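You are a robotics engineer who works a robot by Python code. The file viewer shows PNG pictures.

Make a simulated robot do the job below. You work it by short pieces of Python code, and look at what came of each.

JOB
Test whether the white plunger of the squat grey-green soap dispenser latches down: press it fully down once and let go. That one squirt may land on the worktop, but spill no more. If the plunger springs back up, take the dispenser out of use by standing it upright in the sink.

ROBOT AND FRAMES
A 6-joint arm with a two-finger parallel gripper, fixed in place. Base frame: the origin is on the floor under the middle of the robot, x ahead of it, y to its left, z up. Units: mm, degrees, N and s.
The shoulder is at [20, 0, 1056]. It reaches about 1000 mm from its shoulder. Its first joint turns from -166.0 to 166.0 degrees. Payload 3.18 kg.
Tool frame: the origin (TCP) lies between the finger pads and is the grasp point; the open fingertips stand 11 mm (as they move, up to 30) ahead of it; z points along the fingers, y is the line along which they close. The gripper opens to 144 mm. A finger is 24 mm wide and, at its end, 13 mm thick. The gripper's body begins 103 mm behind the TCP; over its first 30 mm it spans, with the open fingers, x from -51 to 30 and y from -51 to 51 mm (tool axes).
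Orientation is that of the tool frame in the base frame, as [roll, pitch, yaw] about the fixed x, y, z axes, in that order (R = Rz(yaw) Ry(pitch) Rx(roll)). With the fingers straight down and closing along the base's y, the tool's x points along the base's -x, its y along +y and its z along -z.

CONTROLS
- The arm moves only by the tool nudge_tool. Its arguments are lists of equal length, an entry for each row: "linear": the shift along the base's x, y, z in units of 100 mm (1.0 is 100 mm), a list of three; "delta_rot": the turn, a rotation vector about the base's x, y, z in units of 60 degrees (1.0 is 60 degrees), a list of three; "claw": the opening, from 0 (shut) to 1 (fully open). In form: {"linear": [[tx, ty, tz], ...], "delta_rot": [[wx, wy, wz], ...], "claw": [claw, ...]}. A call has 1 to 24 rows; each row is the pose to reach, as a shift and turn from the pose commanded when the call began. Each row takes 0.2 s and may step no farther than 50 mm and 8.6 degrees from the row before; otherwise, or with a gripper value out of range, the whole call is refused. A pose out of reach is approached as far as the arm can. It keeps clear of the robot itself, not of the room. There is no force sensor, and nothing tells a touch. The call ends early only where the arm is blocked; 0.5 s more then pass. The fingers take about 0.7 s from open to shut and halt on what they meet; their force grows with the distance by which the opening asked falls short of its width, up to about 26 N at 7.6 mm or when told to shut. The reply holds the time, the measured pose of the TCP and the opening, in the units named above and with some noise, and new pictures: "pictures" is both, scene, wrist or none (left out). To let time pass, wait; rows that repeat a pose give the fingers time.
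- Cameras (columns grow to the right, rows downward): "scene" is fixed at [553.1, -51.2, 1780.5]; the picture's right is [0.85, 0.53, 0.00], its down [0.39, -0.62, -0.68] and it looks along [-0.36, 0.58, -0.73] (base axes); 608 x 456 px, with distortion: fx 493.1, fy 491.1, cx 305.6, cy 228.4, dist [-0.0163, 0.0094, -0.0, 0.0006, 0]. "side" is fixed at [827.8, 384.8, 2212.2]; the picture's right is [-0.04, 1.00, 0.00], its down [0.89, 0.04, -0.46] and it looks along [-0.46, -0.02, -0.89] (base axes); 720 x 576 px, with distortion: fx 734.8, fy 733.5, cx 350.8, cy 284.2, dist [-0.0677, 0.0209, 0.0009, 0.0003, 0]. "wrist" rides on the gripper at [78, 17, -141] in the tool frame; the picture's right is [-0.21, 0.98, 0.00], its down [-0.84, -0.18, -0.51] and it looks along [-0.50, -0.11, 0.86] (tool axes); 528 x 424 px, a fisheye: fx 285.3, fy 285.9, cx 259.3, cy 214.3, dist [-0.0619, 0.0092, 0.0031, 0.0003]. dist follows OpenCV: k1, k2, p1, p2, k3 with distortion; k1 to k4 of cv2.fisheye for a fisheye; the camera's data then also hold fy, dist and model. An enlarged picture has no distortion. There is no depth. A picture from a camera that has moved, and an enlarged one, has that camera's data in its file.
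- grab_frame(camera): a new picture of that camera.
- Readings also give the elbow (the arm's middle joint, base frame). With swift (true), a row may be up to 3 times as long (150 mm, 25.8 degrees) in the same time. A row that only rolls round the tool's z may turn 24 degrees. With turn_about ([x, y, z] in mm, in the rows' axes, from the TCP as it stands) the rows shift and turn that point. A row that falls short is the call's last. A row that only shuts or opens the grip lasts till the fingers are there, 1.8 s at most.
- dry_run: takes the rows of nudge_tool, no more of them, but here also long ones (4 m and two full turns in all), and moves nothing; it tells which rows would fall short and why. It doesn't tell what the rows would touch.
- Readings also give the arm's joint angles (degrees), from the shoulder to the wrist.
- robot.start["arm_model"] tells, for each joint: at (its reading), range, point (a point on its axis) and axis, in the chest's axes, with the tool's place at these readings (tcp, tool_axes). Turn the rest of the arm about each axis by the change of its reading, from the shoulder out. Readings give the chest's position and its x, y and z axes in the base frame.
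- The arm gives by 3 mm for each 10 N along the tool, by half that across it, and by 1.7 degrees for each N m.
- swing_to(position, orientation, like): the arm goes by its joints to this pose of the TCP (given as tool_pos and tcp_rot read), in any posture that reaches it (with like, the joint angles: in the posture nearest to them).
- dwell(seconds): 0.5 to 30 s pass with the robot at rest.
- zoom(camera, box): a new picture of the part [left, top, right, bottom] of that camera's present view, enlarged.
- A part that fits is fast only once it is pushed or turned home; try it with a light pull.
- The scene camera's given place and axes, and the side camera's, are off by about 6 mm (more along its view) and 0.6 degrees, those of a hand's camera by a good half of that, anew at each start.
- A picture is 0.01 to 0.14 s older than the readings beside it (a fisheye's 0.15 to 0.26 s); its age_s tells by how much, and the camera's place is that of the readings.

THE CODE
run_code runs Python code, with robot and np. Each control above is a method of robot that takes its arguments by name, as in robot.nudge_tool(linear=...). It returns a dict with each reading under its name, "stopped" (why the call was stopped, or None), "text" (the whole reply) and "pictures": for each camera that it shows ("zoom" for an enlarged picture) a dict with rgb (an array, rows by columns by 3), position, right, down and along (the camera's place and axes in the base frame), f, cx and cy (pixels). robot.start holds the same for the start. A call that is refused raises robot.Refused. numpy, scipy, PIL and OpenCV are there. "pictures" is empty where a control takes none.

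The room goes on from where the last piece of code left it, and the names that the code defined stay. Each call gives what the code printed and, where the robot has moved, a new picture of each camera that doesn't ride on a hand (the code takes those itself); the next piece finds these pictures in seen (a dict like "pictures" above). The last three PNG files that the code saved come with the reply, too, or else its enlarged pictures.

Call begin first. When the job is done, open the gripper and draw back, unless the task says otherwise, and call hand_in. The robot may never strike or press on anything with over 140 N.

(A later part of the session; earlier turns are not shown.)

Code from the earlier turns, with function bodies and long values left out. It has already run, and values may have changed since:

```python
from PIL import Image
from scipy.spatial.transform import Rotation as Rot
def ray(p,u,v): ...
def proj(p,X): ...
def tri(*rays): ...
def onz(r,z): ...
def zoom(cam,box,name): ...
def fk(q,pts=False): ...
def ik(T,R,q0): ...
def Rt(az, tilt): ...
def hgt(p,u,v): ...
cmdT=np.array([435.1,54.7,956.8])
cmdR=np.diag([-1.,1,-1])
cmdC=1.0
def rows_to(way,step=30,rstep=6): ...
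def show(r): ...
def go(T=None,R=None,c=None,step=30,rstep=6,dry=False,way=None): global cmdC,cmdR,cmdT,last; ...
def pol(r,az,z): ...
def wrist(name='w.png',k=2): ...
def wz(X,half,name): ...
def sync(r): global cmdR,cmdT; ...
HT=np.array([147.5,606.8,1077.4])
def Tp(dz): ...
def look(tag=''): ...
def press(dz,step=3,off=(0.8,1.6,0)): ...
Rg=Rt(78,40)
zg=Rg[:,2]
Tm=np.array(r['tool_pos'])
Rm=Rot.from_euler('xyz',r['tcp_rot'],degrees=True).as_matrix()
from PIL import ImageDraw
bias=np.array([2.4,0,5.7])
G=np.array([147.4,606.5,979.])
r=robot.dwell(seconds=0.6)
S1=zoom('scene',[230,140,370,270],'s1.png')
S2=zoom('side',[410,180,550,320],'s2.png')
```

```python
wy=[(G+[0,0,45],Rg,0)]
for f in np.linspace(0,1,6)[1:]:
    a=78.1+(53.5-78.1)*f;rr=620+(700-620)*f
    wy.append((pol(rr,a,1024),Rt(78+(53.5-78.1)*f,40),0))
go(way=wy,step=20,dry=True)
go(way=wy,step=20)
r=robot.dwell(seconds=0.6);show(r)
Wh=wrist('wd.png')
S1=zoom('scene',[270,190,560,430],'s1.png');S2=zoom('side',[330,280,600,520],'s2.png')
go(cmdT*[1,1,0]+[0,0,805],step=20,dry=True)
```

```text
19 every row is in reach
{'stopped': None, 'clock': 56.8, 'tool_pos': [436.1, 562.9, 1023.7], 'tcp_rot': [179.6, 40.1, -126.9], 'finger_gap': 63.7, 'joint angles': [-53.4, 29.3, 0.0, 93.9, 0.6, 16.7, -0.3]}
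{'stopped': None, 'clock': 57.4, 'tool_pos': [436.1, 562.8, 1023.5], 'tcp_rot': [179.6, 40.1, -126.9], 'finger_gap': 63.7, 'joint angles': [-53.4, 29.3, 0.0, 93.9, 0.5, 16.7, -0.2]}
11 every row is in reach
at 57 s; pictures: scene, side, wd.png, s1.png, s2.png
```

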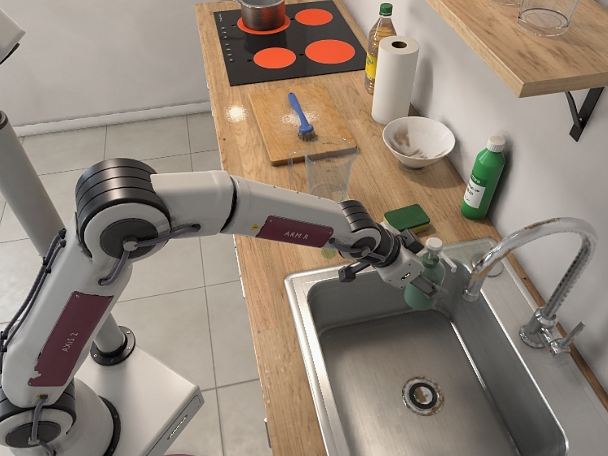

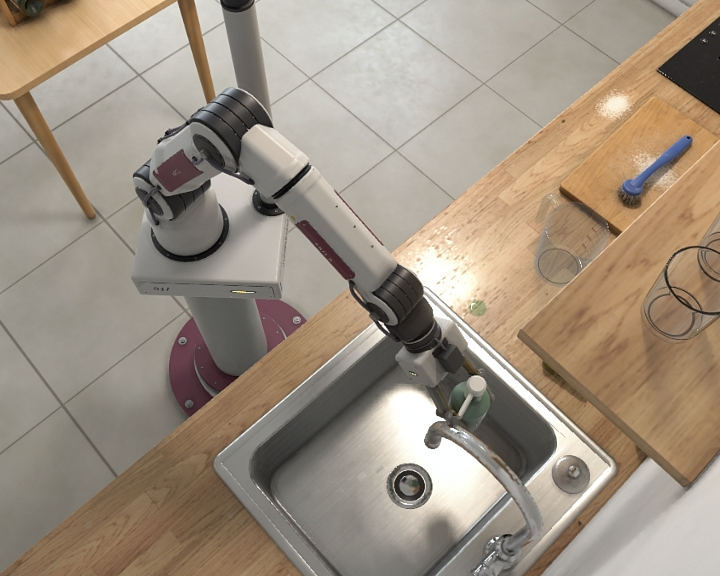

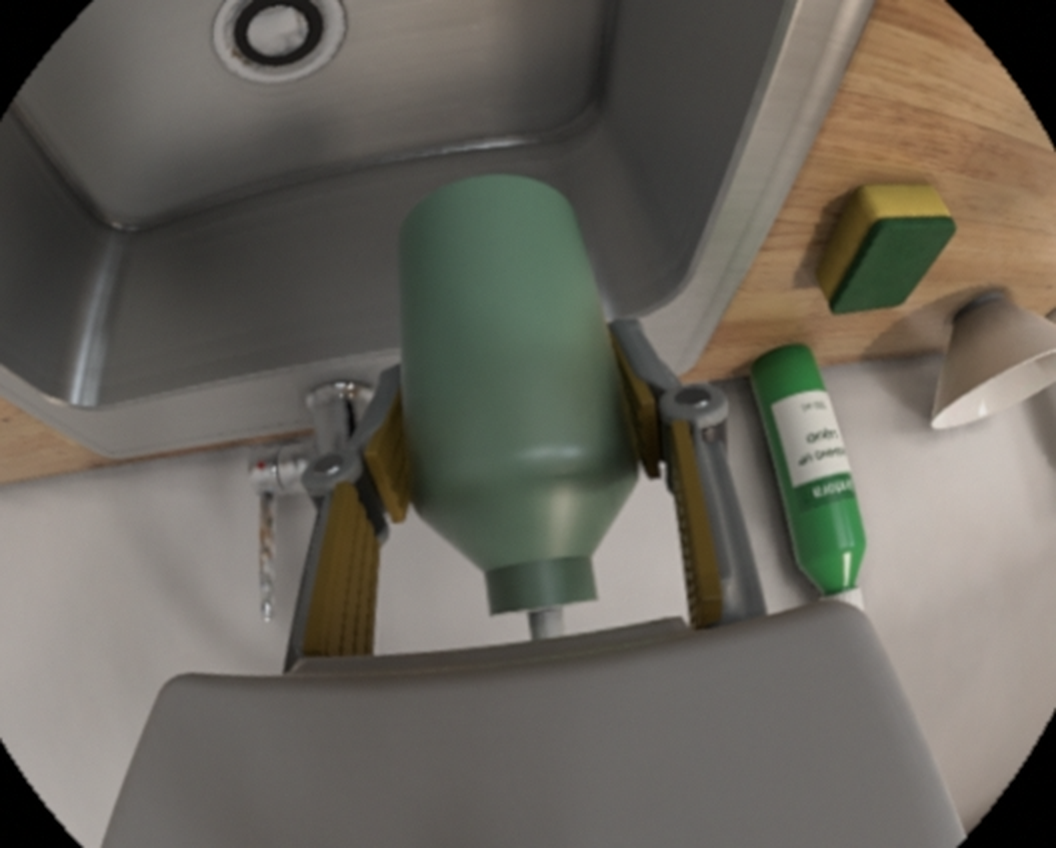

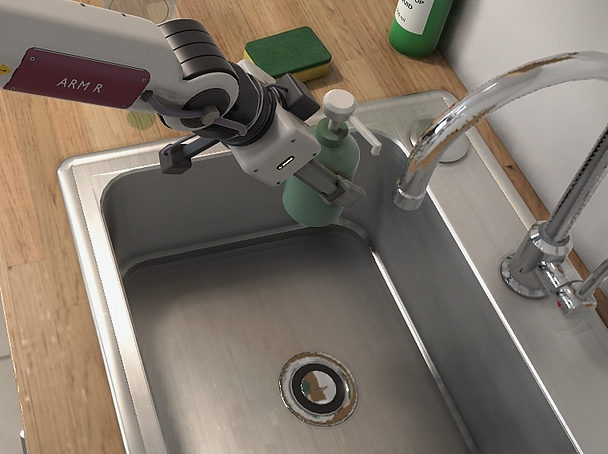

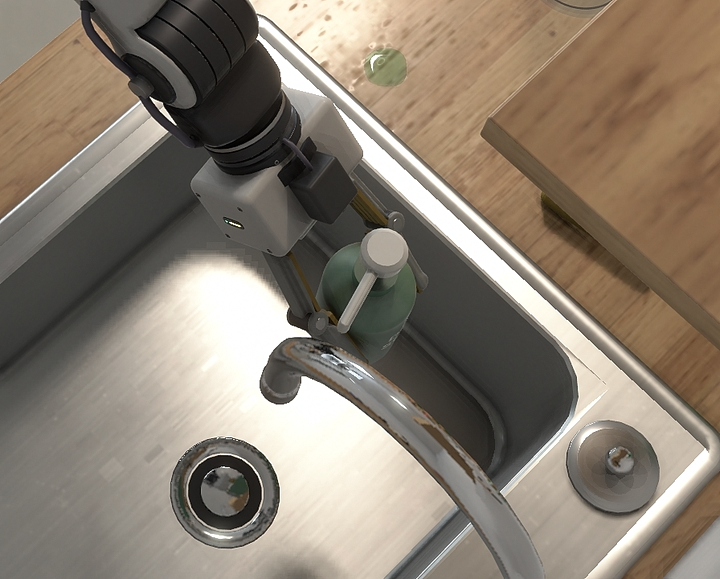

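```python
P0=cmdT.copy()
go([P0[0],P0[1],900],step=14)
r=robot.dwell(seconds=0.6);show(r)
Wi=wrist('wd.png')
S1=zoom('scene',[270,210,520,430],'s1.png');S2=zoom('side',[330,280,570,520],'s2.png')
print(proj(Wi,[517,485,740])*2)
```

```text
{'stopped': None, 'clock': 59.8, 'tool_pos': [436.9, 562.8, 899.8], 'tcp_rot': [179.7, 40.1, -126.9], 'finger_gap': 63.7, 'joint angles': [-53.5, 39.7, 0.0, 99.8, 3.8, 0.4, -3.6]}
{'stopped': None, 'clock': 60.4, 'tool_pos': [436.7, 561.5, 899.5], 'tcp_rot': [179.7, 40.1, -126.9], 'finger_gap': 63.7, 'joint angles': [-53.4, 39.7, 0.0, 99.8, 4.1, 0.4, -3.8]}
[240.32691939 142.62582433]
at 60 s; pictures: scene, side, wd.png, s1.png, s2.png
```

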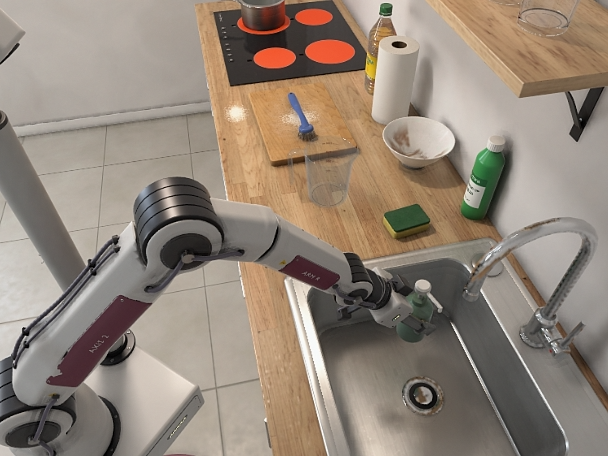

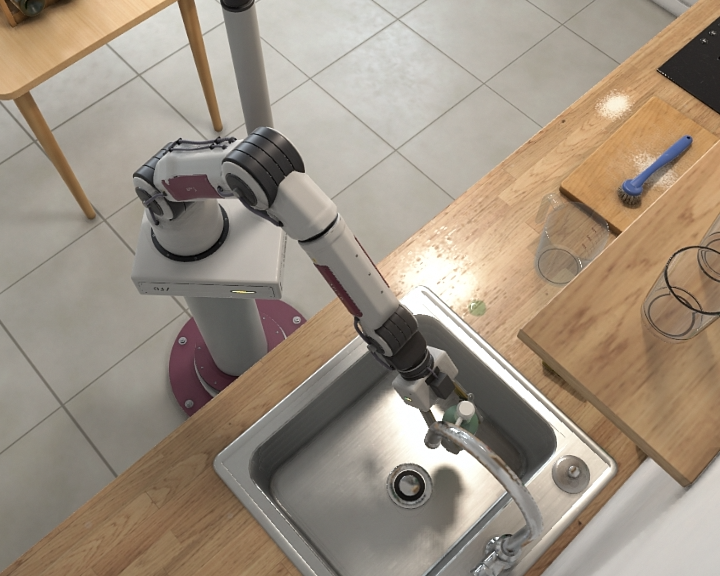

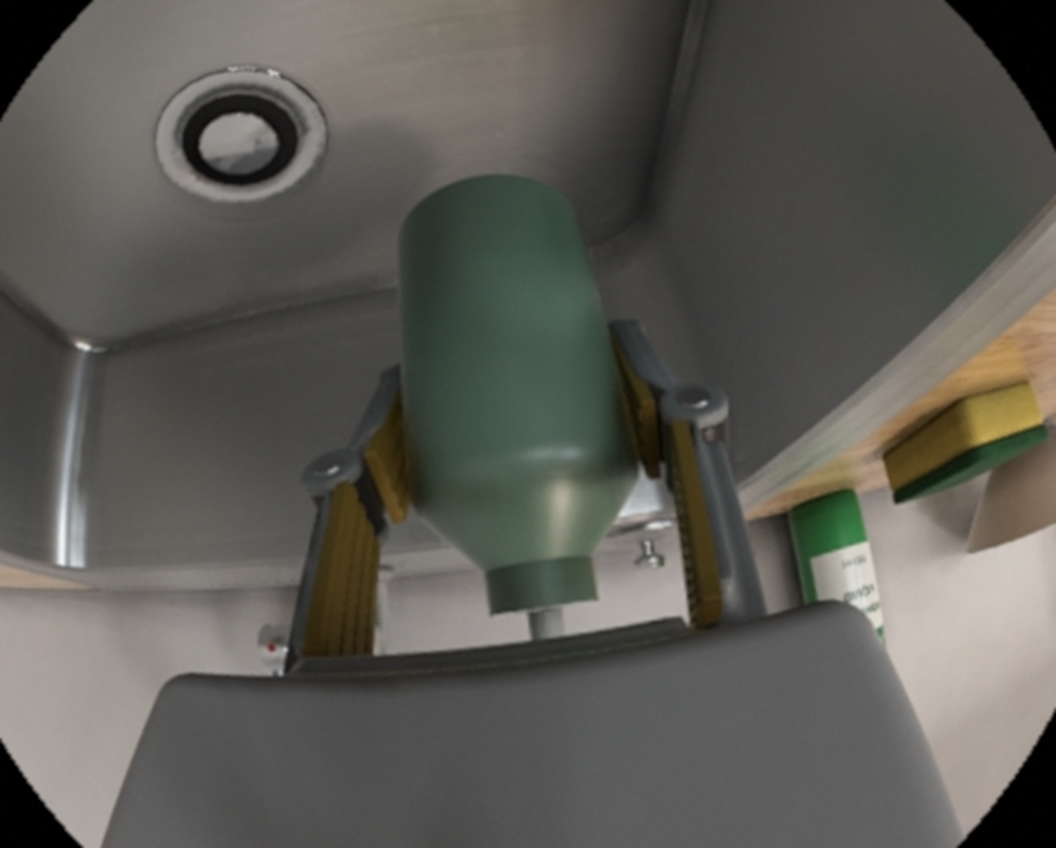

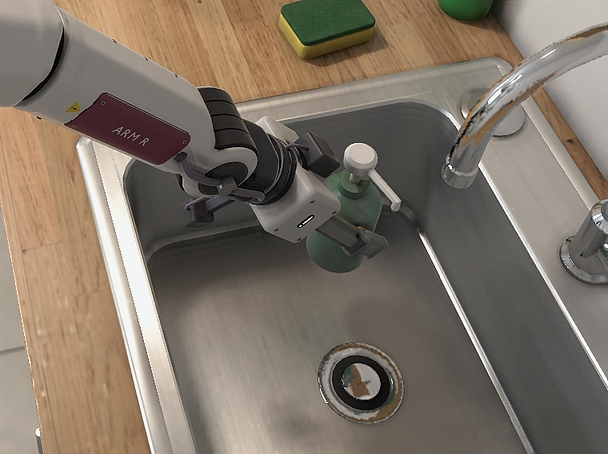

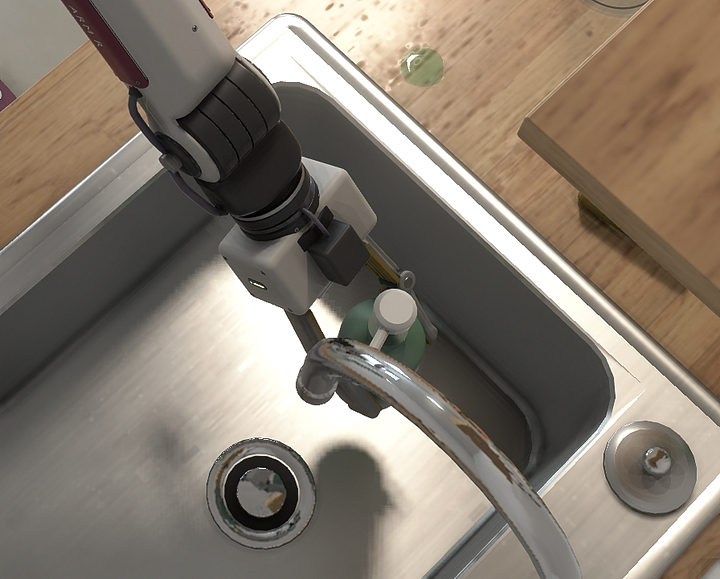

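```python
print(tri(ray(Wi,241/2,136/2),ray(S1,361,382),ray(S2,261,493)),tri(ray(Wi,241/2,136/2),ray(Wh,279/2,25/2)))
go([P0[0],P0[1],838],step=9)
r=robot.dwell(seconds=0.5);e0=r['tool_pos'][2]-cmdT[2];print('e0',e0)
z=838
while z>800:
    z-=3
    r=go([P0[0],P0[1],z],step=3)
    e=r['tool_pos'][2]-z;print(z,round(e,1))
    if e-e0>1.6 or r['stopped']: break
r=robot.dwell(seconds=0.6);show(r)
Wj=wrist('wd.png')
S1=zoom('scene',[310,250,490,410],'s1.png');S2=zoom('side',[370,330,540,500],'s2.png')
```

```text
(array([517.7, 486.4, 736.6]), [2.7, 4.1, 3.1]) (array([518. , 484.2, 733.9]), [0.3, 0.3])
{'stopped': None, 'clock': 62.3, 'tool_pos': [436.0, 562.2, 837.0], 'tcp_rot': [179.7, 40.1, -126.8], 'finger_gap': 63.7, 'joint angles': [-53.3, 46.2, 0.0, 100.1, -1.9, -6.4, 2.1]}
e0 -1.1000000000000227
{'stopped': None, 'clock': 63.3, 'tool_pos': [437.0, 562.6, 835.2], 'tcp_rot': [179.8, 40.1, -126.9], 'finger_gap': 63.7, 'joint angles': [-53.4, 46.6, 0.0, 100.0, -1.7, -6.7, 1.9]}
835 0.2
{'stopped': None, 'clock': 64.1, 'tool_pos': [437.9, 561.3, 832.4], 'tcp_rot': [179.7, 40.1, -126.9], 'finger_gap': 63.7, 'joint angles': [-53.4, 46.9, 0.0, 100.0, -1.5, -7.1, 1.7]}
832 0.4
{'stopped': None, 'clock': 64.6, 'tool_pos': [437.9, 563.0, 829.3], 'tcp_rot': [179.7, 40.1, -126.9], 'finger_gap': 63.7, 'joint angles': [-53.4, 47.2, 0.0, 99.9, -1.5, -7.3, 1.7]}
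829 0.3
{'stopped': None, 'clock': 65.2, 'tool_pos': [437.1, 563.2, 826.8], 'tcp_rot': [179.7, 40.1, -126.9], 'finger_gap': 63.7, 'joint angles': [-53.4, 47.5, 0.0, 100.0, -1.3, -7.7, 1.5]}
826 0.8
{'stopped': None, 'clock': 65.8, 'tool_pos': [436.9, 563.4, 826.6], 'tcp_rot': [179.7, 40.1, -126.9], 'finger_gap': 63.7, 'joint angles': [-53.4, 47.6, 0.0, 100.0, -1.2, -7.6, 1.5]}
at 66 s; pictures: scene, side, wd.png, s1.png, s2.png
```

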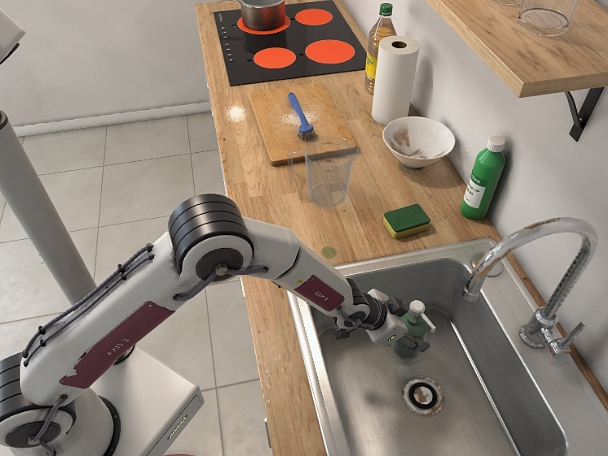

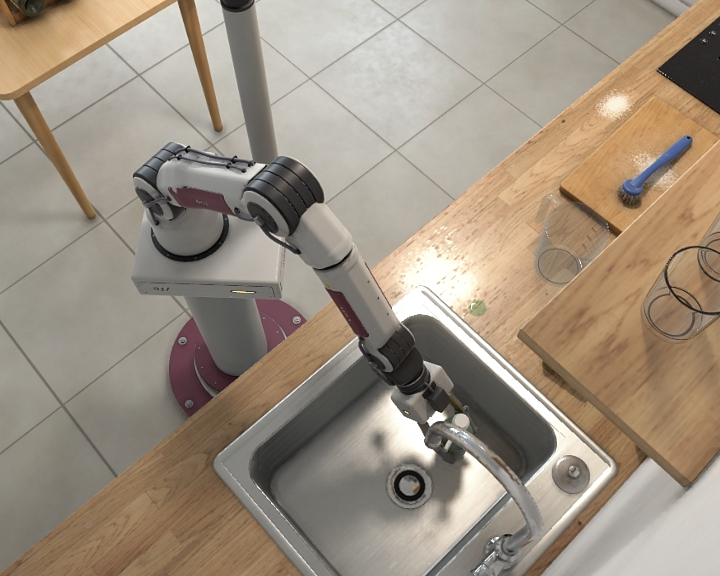

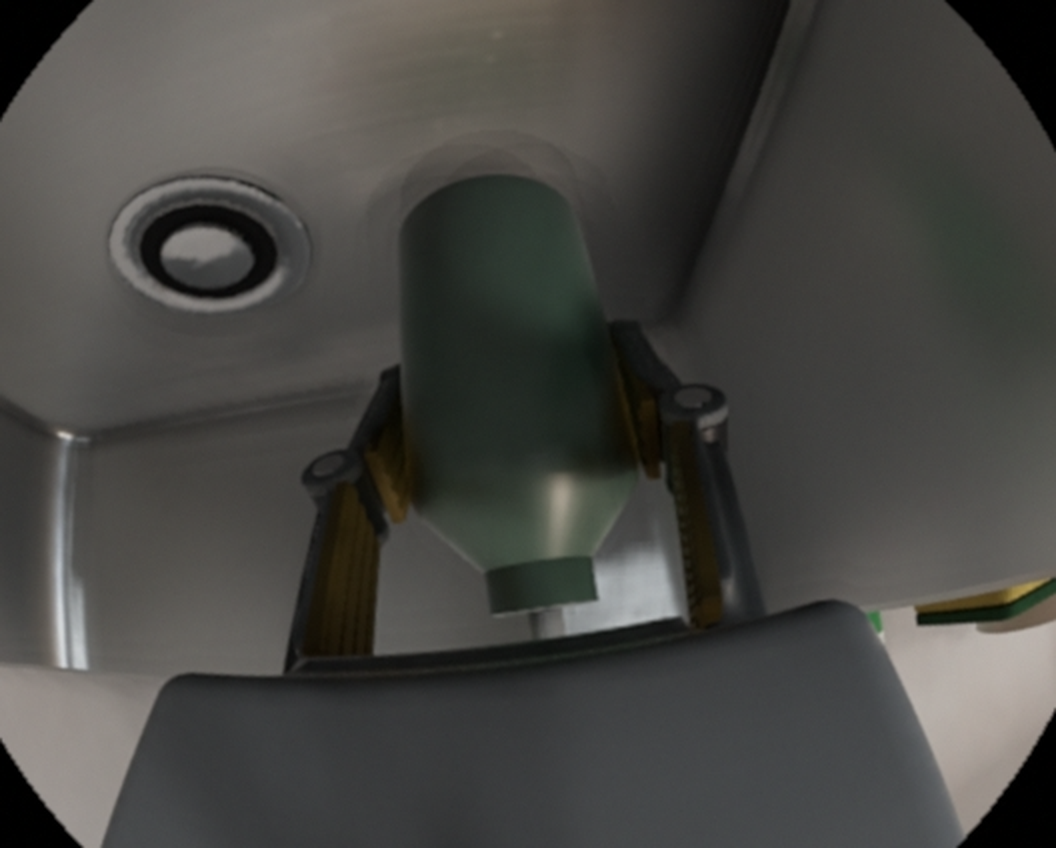

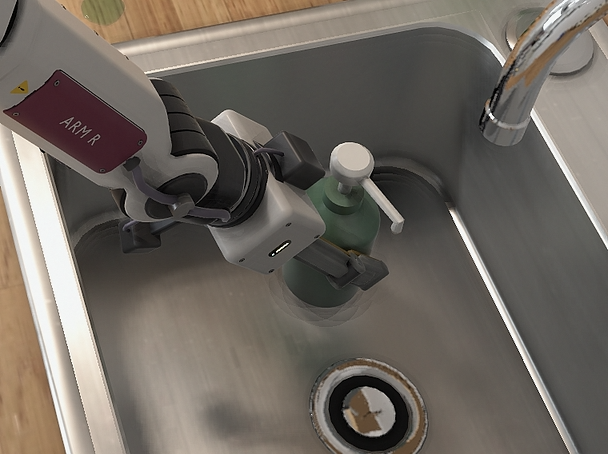

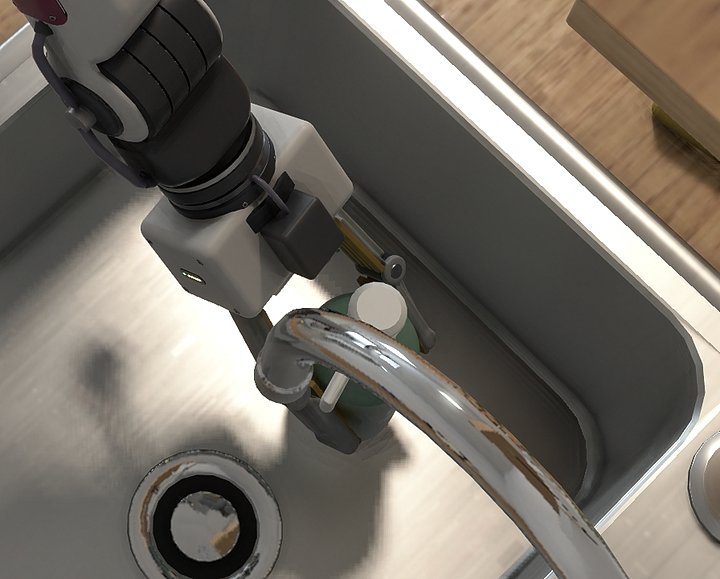

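```python
while z>796:
    z-=2.5
    r=go([P0[0],P0[1],z],step=3)
    e=r['tool_pos'][2]-z;print(z,round(e,1))
    if e>2.0 or r['stopped']: break
r=robot.dwell(seconds=0.6);show(r)
Wj=wrist('wd.png')
S1=zoom('scene',[310,250,490,410],'s1.png');S2=zoom('side',[370,330,540,500],'s2.png')
```

```text
{'stopped': None, 'clock': 66.7, 'tool_pos': [436.4, 562.0, 822.9], 'tcp_rot': [179.7, 40.1, -126.9], 'finger_gap': 63.7, 'joint angles': [-53.4, 47.9, 0.0, 100.1, -1.2, -8.1, 1.4]}
823.5 -0.6
{'stopped': None, 'clock': 67.5, 'tool_pos': [437.5, 561.3, 821.0], 'tcp_rot': [179.7, 40.1, -126.9], 'finger_gap': 63.7, 'joint angles': [-53.4, 48.1, 0.0, 100.1, -1.2, -8.3, 1.4]}
821.0 0.0
{'stopped': None, 'clock': 68.1, 'tool_pos': [437.0, 562.8, 818.9], 'tcp_rot': [179.7, 40.1, -126.9], 'finger_gap': 63.7, 'joint angles': [-53.4, 48.5, 0.0, 99.9, -1.2, -8.4, 1.4]}
818.5 0.4
{'stopped': None, 'clock': 68.8, 'tool_pos': [436.1, 562.1, 815.7], 'tcp_rot': [179.7, 40.1, -126.9], 'finger_gap': 63.7, 'joint angles': [-53.3, 48.7, 0.0, 100.0, -1.4, -8.8, 1.6]}
816.0 -0.3
{'stopped': None, 'clock': 69.4, 'tool_pos': [437.0, 562.4, 813.7], 'tcp_rot': [179.7, 40.1, -126.9], 'finger_gap': 63.7, 'joint angles': [-53.3, 49.0, 0.0, 99.8, -1.4, -8.9, 1.5]}
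813.5 0.2
{'stopped': None, 'clock': 70.1, 'tool_pos': [436.4, 562.1, 810.9], 'tcp_rot': [179.7, 40.1, -126.9], 'finger_gap': 63.7, 'joint angles': [-53.3, 49.4, 0.0, 99.7, -1.3, -9.2, 1.4]}
811.0 -0.1
{'stopped': None, 'clock': 70.6, 'tool_pos': [435.7, 563.5, 808.9], 'tcp_rot': [179.7, 40.1, -126.9], 'finger_gap': 63.7, 'joint angles': [-53.4, 49.5, 0.0, 99.8, -1.1, -9.4, 1.3]}
808.5 0.4
{'stopped': None, 'clock': 71.2, 'tool_pos': [435.7, 563.6, 808.9], 'tcp_rot': [179.7, 40.0, -126.9], 'finger_gap': 63.7, 'joint angles': [-53.4, 49.5, 0.0, 99.7, -1.2, -9.2, 1.4]}
806.0 2.9
{'stopped': None, 'clock': 71.8, 'tool_pos': [435.7, 563.6, 808.9], 'tcp_rot': [179.7, 39.9, -126.9], 'finger_gap': 63.7, 'joint angles': [-53.4, 49.5, 0.0, 99.7, -1.2, -9.2, 1.4]}
at 72 s; pictures: scene, side, wd.png, s1.png, s2.png
```

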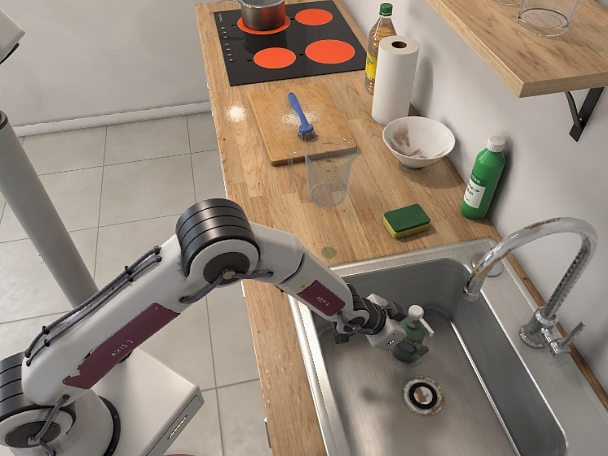

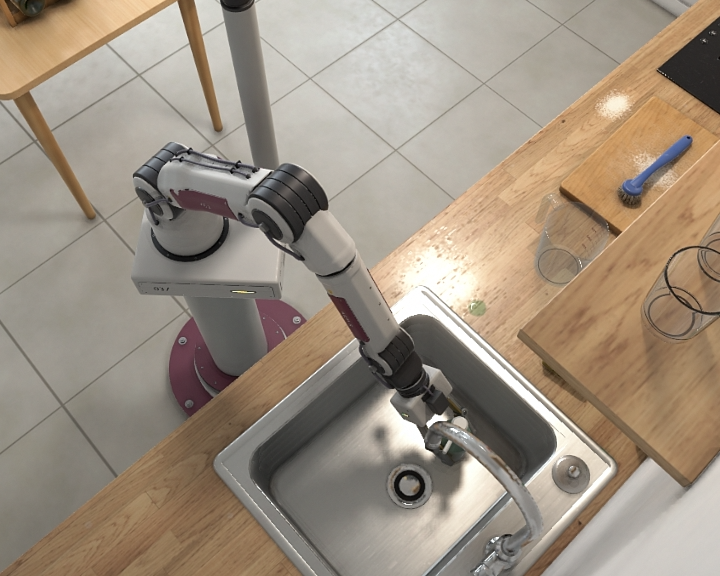

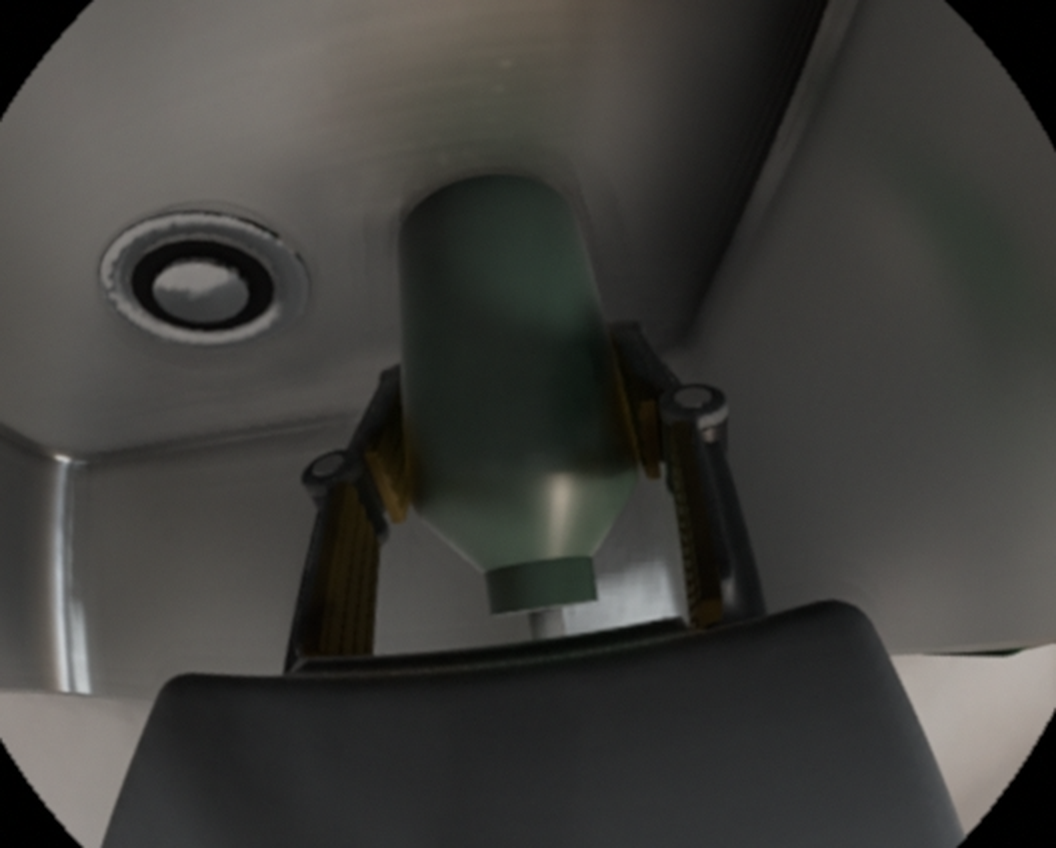

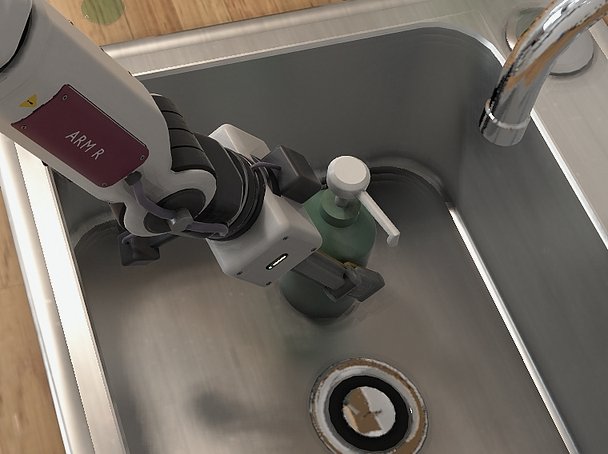

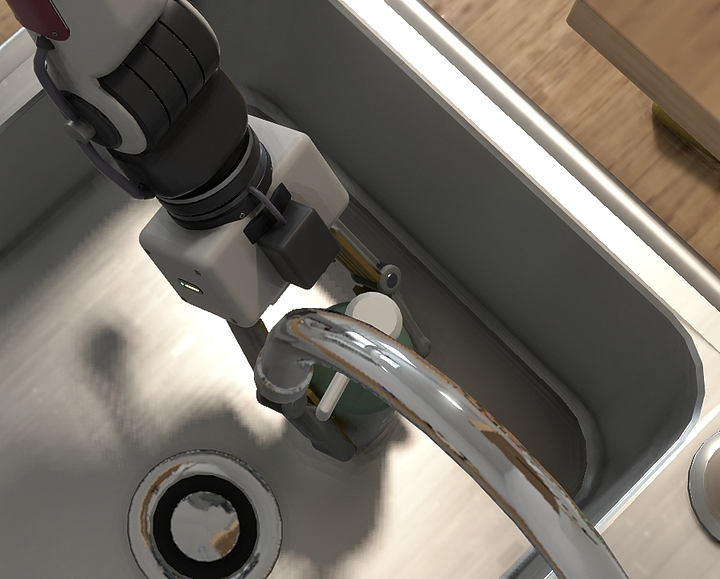

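```python
go([P0[0],P0[1],808.3],step=3)
go(way=[(cmdT,cmdR,c) for c in (0.38,0.42,0.45,0.48,0.52,0.58,0.66)])
r=robot.dwell(seconds=1.0);show(r)
Wj=wrist('wd.png')
S1=zoom('scene',[310,250,490,410],'s1.png');S2=zoom('side',[370,330,540,500],'s2.png')
```

```text
{'stopped': None, 'clock': 72.2, 'tool_pos': [435.7, 563.6, 808.9], 'tcp_rot': [179.7, 39.9, -126.9], 'finger_gap': 63.7, 'joint angles': [-53.4, 49.5, 0.0, 99.7, -1.2, -9.2, 1.4]}
{'stopped': None, 'clock': 74.5, 'tool_pos': [438.0, 562.6, 808.2], 'tcp_rot': [179.7, 39.9, -126.9], 'finger_gap': 95.1, 'joint angles': [-53.4, 49.7, 0.0, 99.7, -1.2, -9.3, 1.3]}
{'stopped': None, 'clock': 75.5, 'tool_pos': [438.0, 562.6, 808.2], 'tcp_rot': [179.7, 39.9, -126.9], 'finger_gap': 95.1, 'joint angles': [-53.4, 49.7, 0.0, 99.7, -1.2, -9.3, 1.3]}
at 76 s; pictures: scene, side, wd.png, s1.png, s2.png
```

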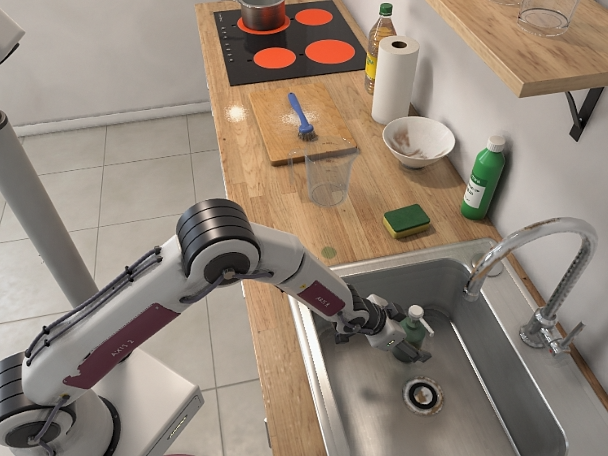

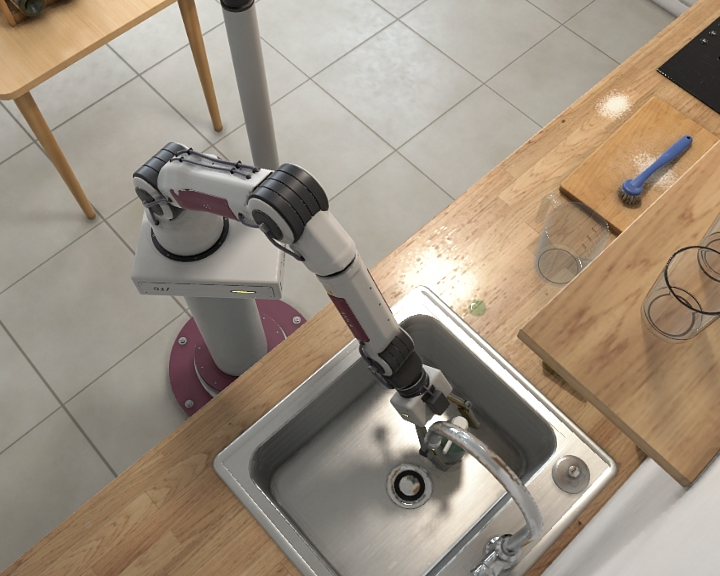

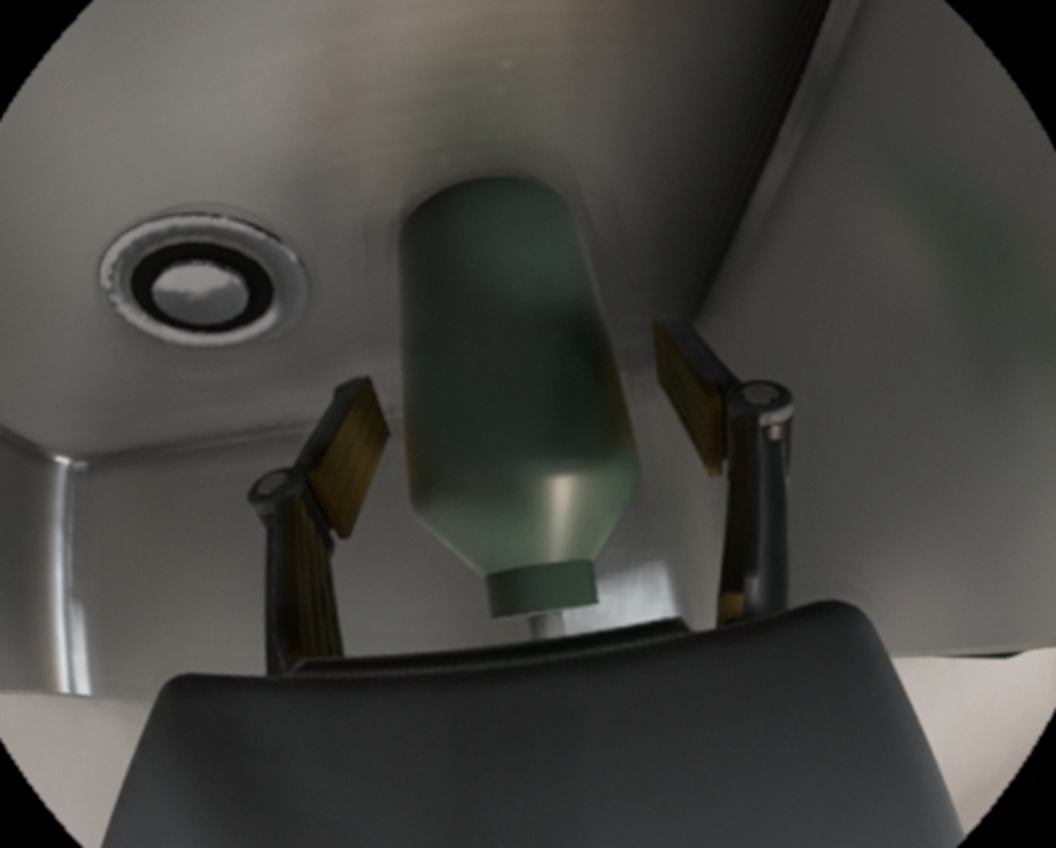

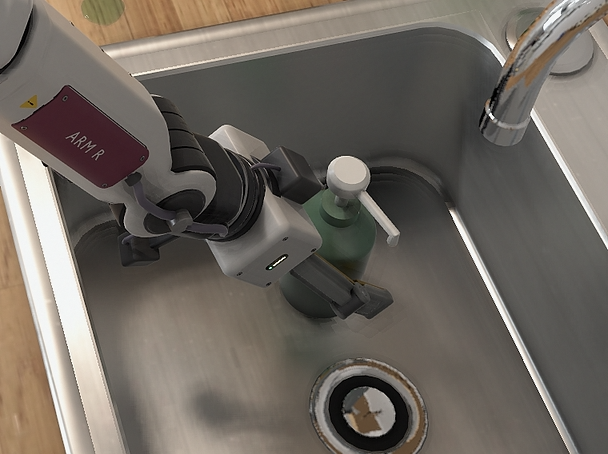

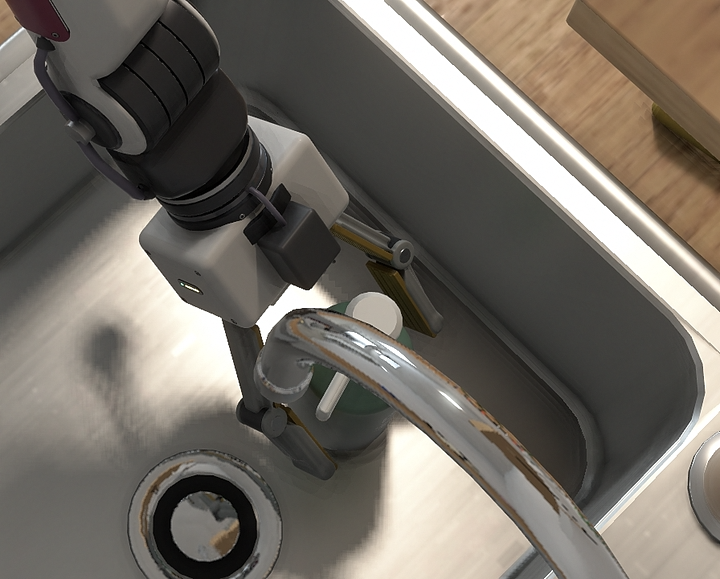

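```python
B0=cmdT.copy();bk=-np.array([np.cos(np.radians(53.5)),np.sin(np.radians(53.5)),0])
wy=[(B0+bk*b+[0,0,u],cmdR,cmdC) for b,u in((12,38),(28,70),(54,100),(95,150))]
go(way=wy,step=10,dry=True)
go(way=wy,step=10)
wy=[(B0+bk*140+[0,0,250],cmdR,cmdC),(pol(480,53.5,1130),Rt(53.5,35),1.0)]
go(way=wy,step=25,dry=True)
go(way=wy,step=25)
r=robot.dwell(seconds=2.0);show(r)
Wj=wrist('wd.png')
S1=zoom('scene',[270,130,520,430],'s1.png');S2=zoom('side',[370,260,570,520],'s2.png')
```

```text
19 every row is in reach
{'stopped': None, 'clock': 79.8, 'tool_pos': [380.5, 485.3, 957.6], 'tcp_rot': [179.7, 39.9, -126.9], 'finger_gap': 95.1, 'joint angles': [-53.4, 23.8, 0.0, 117.6, -4.8, -1.5, 5.0]}
10 every row is in reach
{'stopped': None, 'clock': 82.4, 'tool_pos': [305.2, 385.8, 1129.3], 'tcp_rot': [179.7, 35.0, -126.9], 'finger_gap': 143.9, 'joint angles': [-53.4, -4.9, 0.0, 119.2, 0.4, 30.7, -0.1]}
{'stopped': None, 'clock': 84.4, 'tool_pos': [305.1, 385.8, 1129.2], 'tcp_rot': [179.6, 34.9, -126.9], 'finger_gap': 143.9, 'joint angles': [-53.4, -4.8, 0.0, 119.1, 0.4, 30.8, -0.1]}
at 84 s; pictures: scene, side, wd.png, s1.png, s2.png
```

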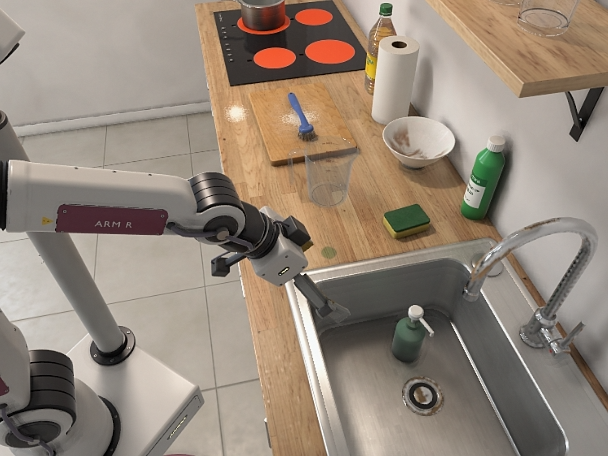

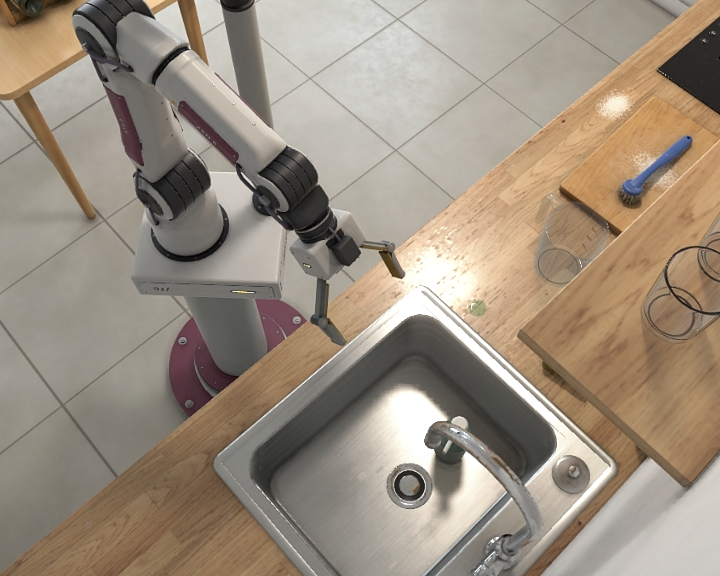

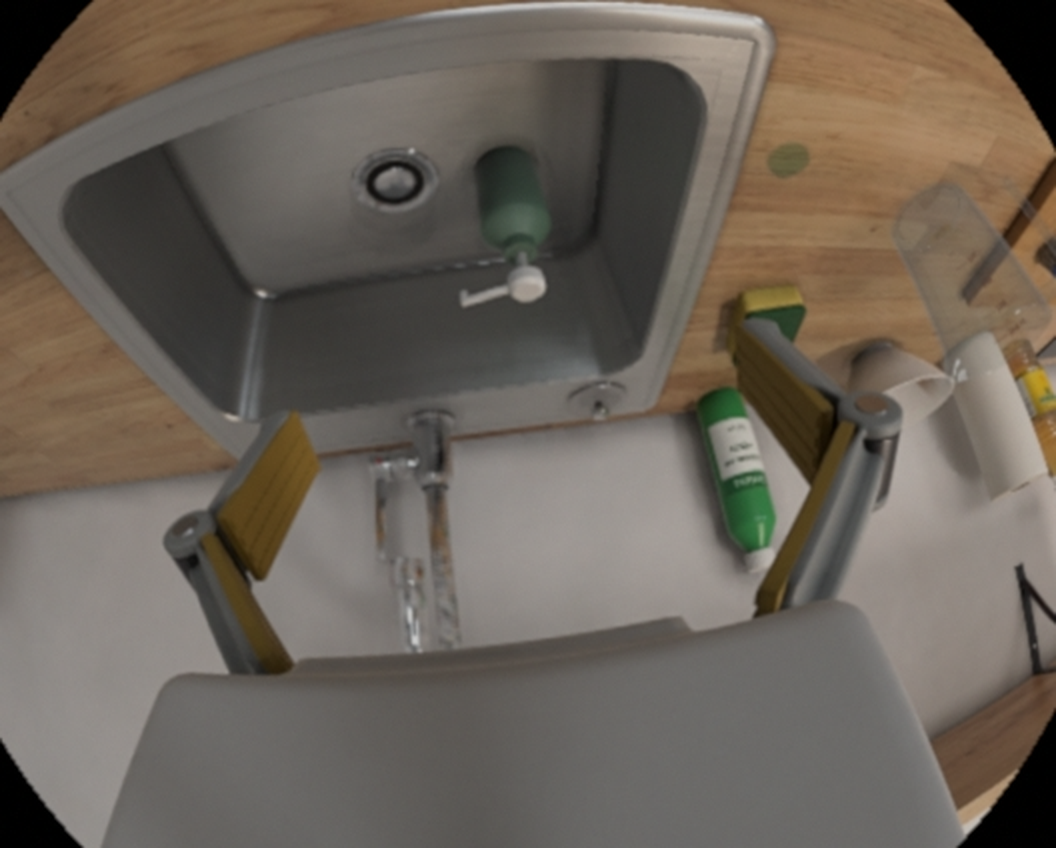

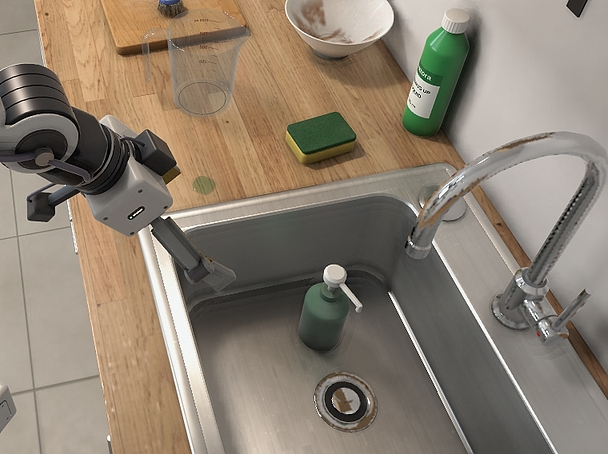

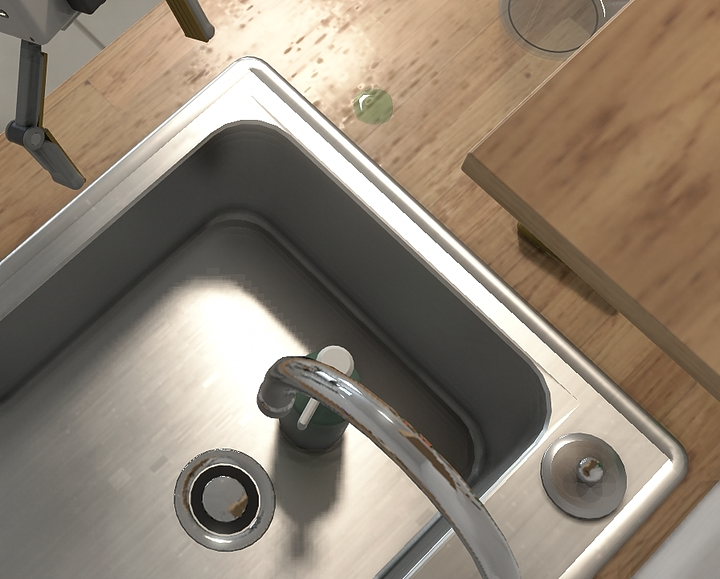

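Request:
hand_in()

```text
Handed in.
```

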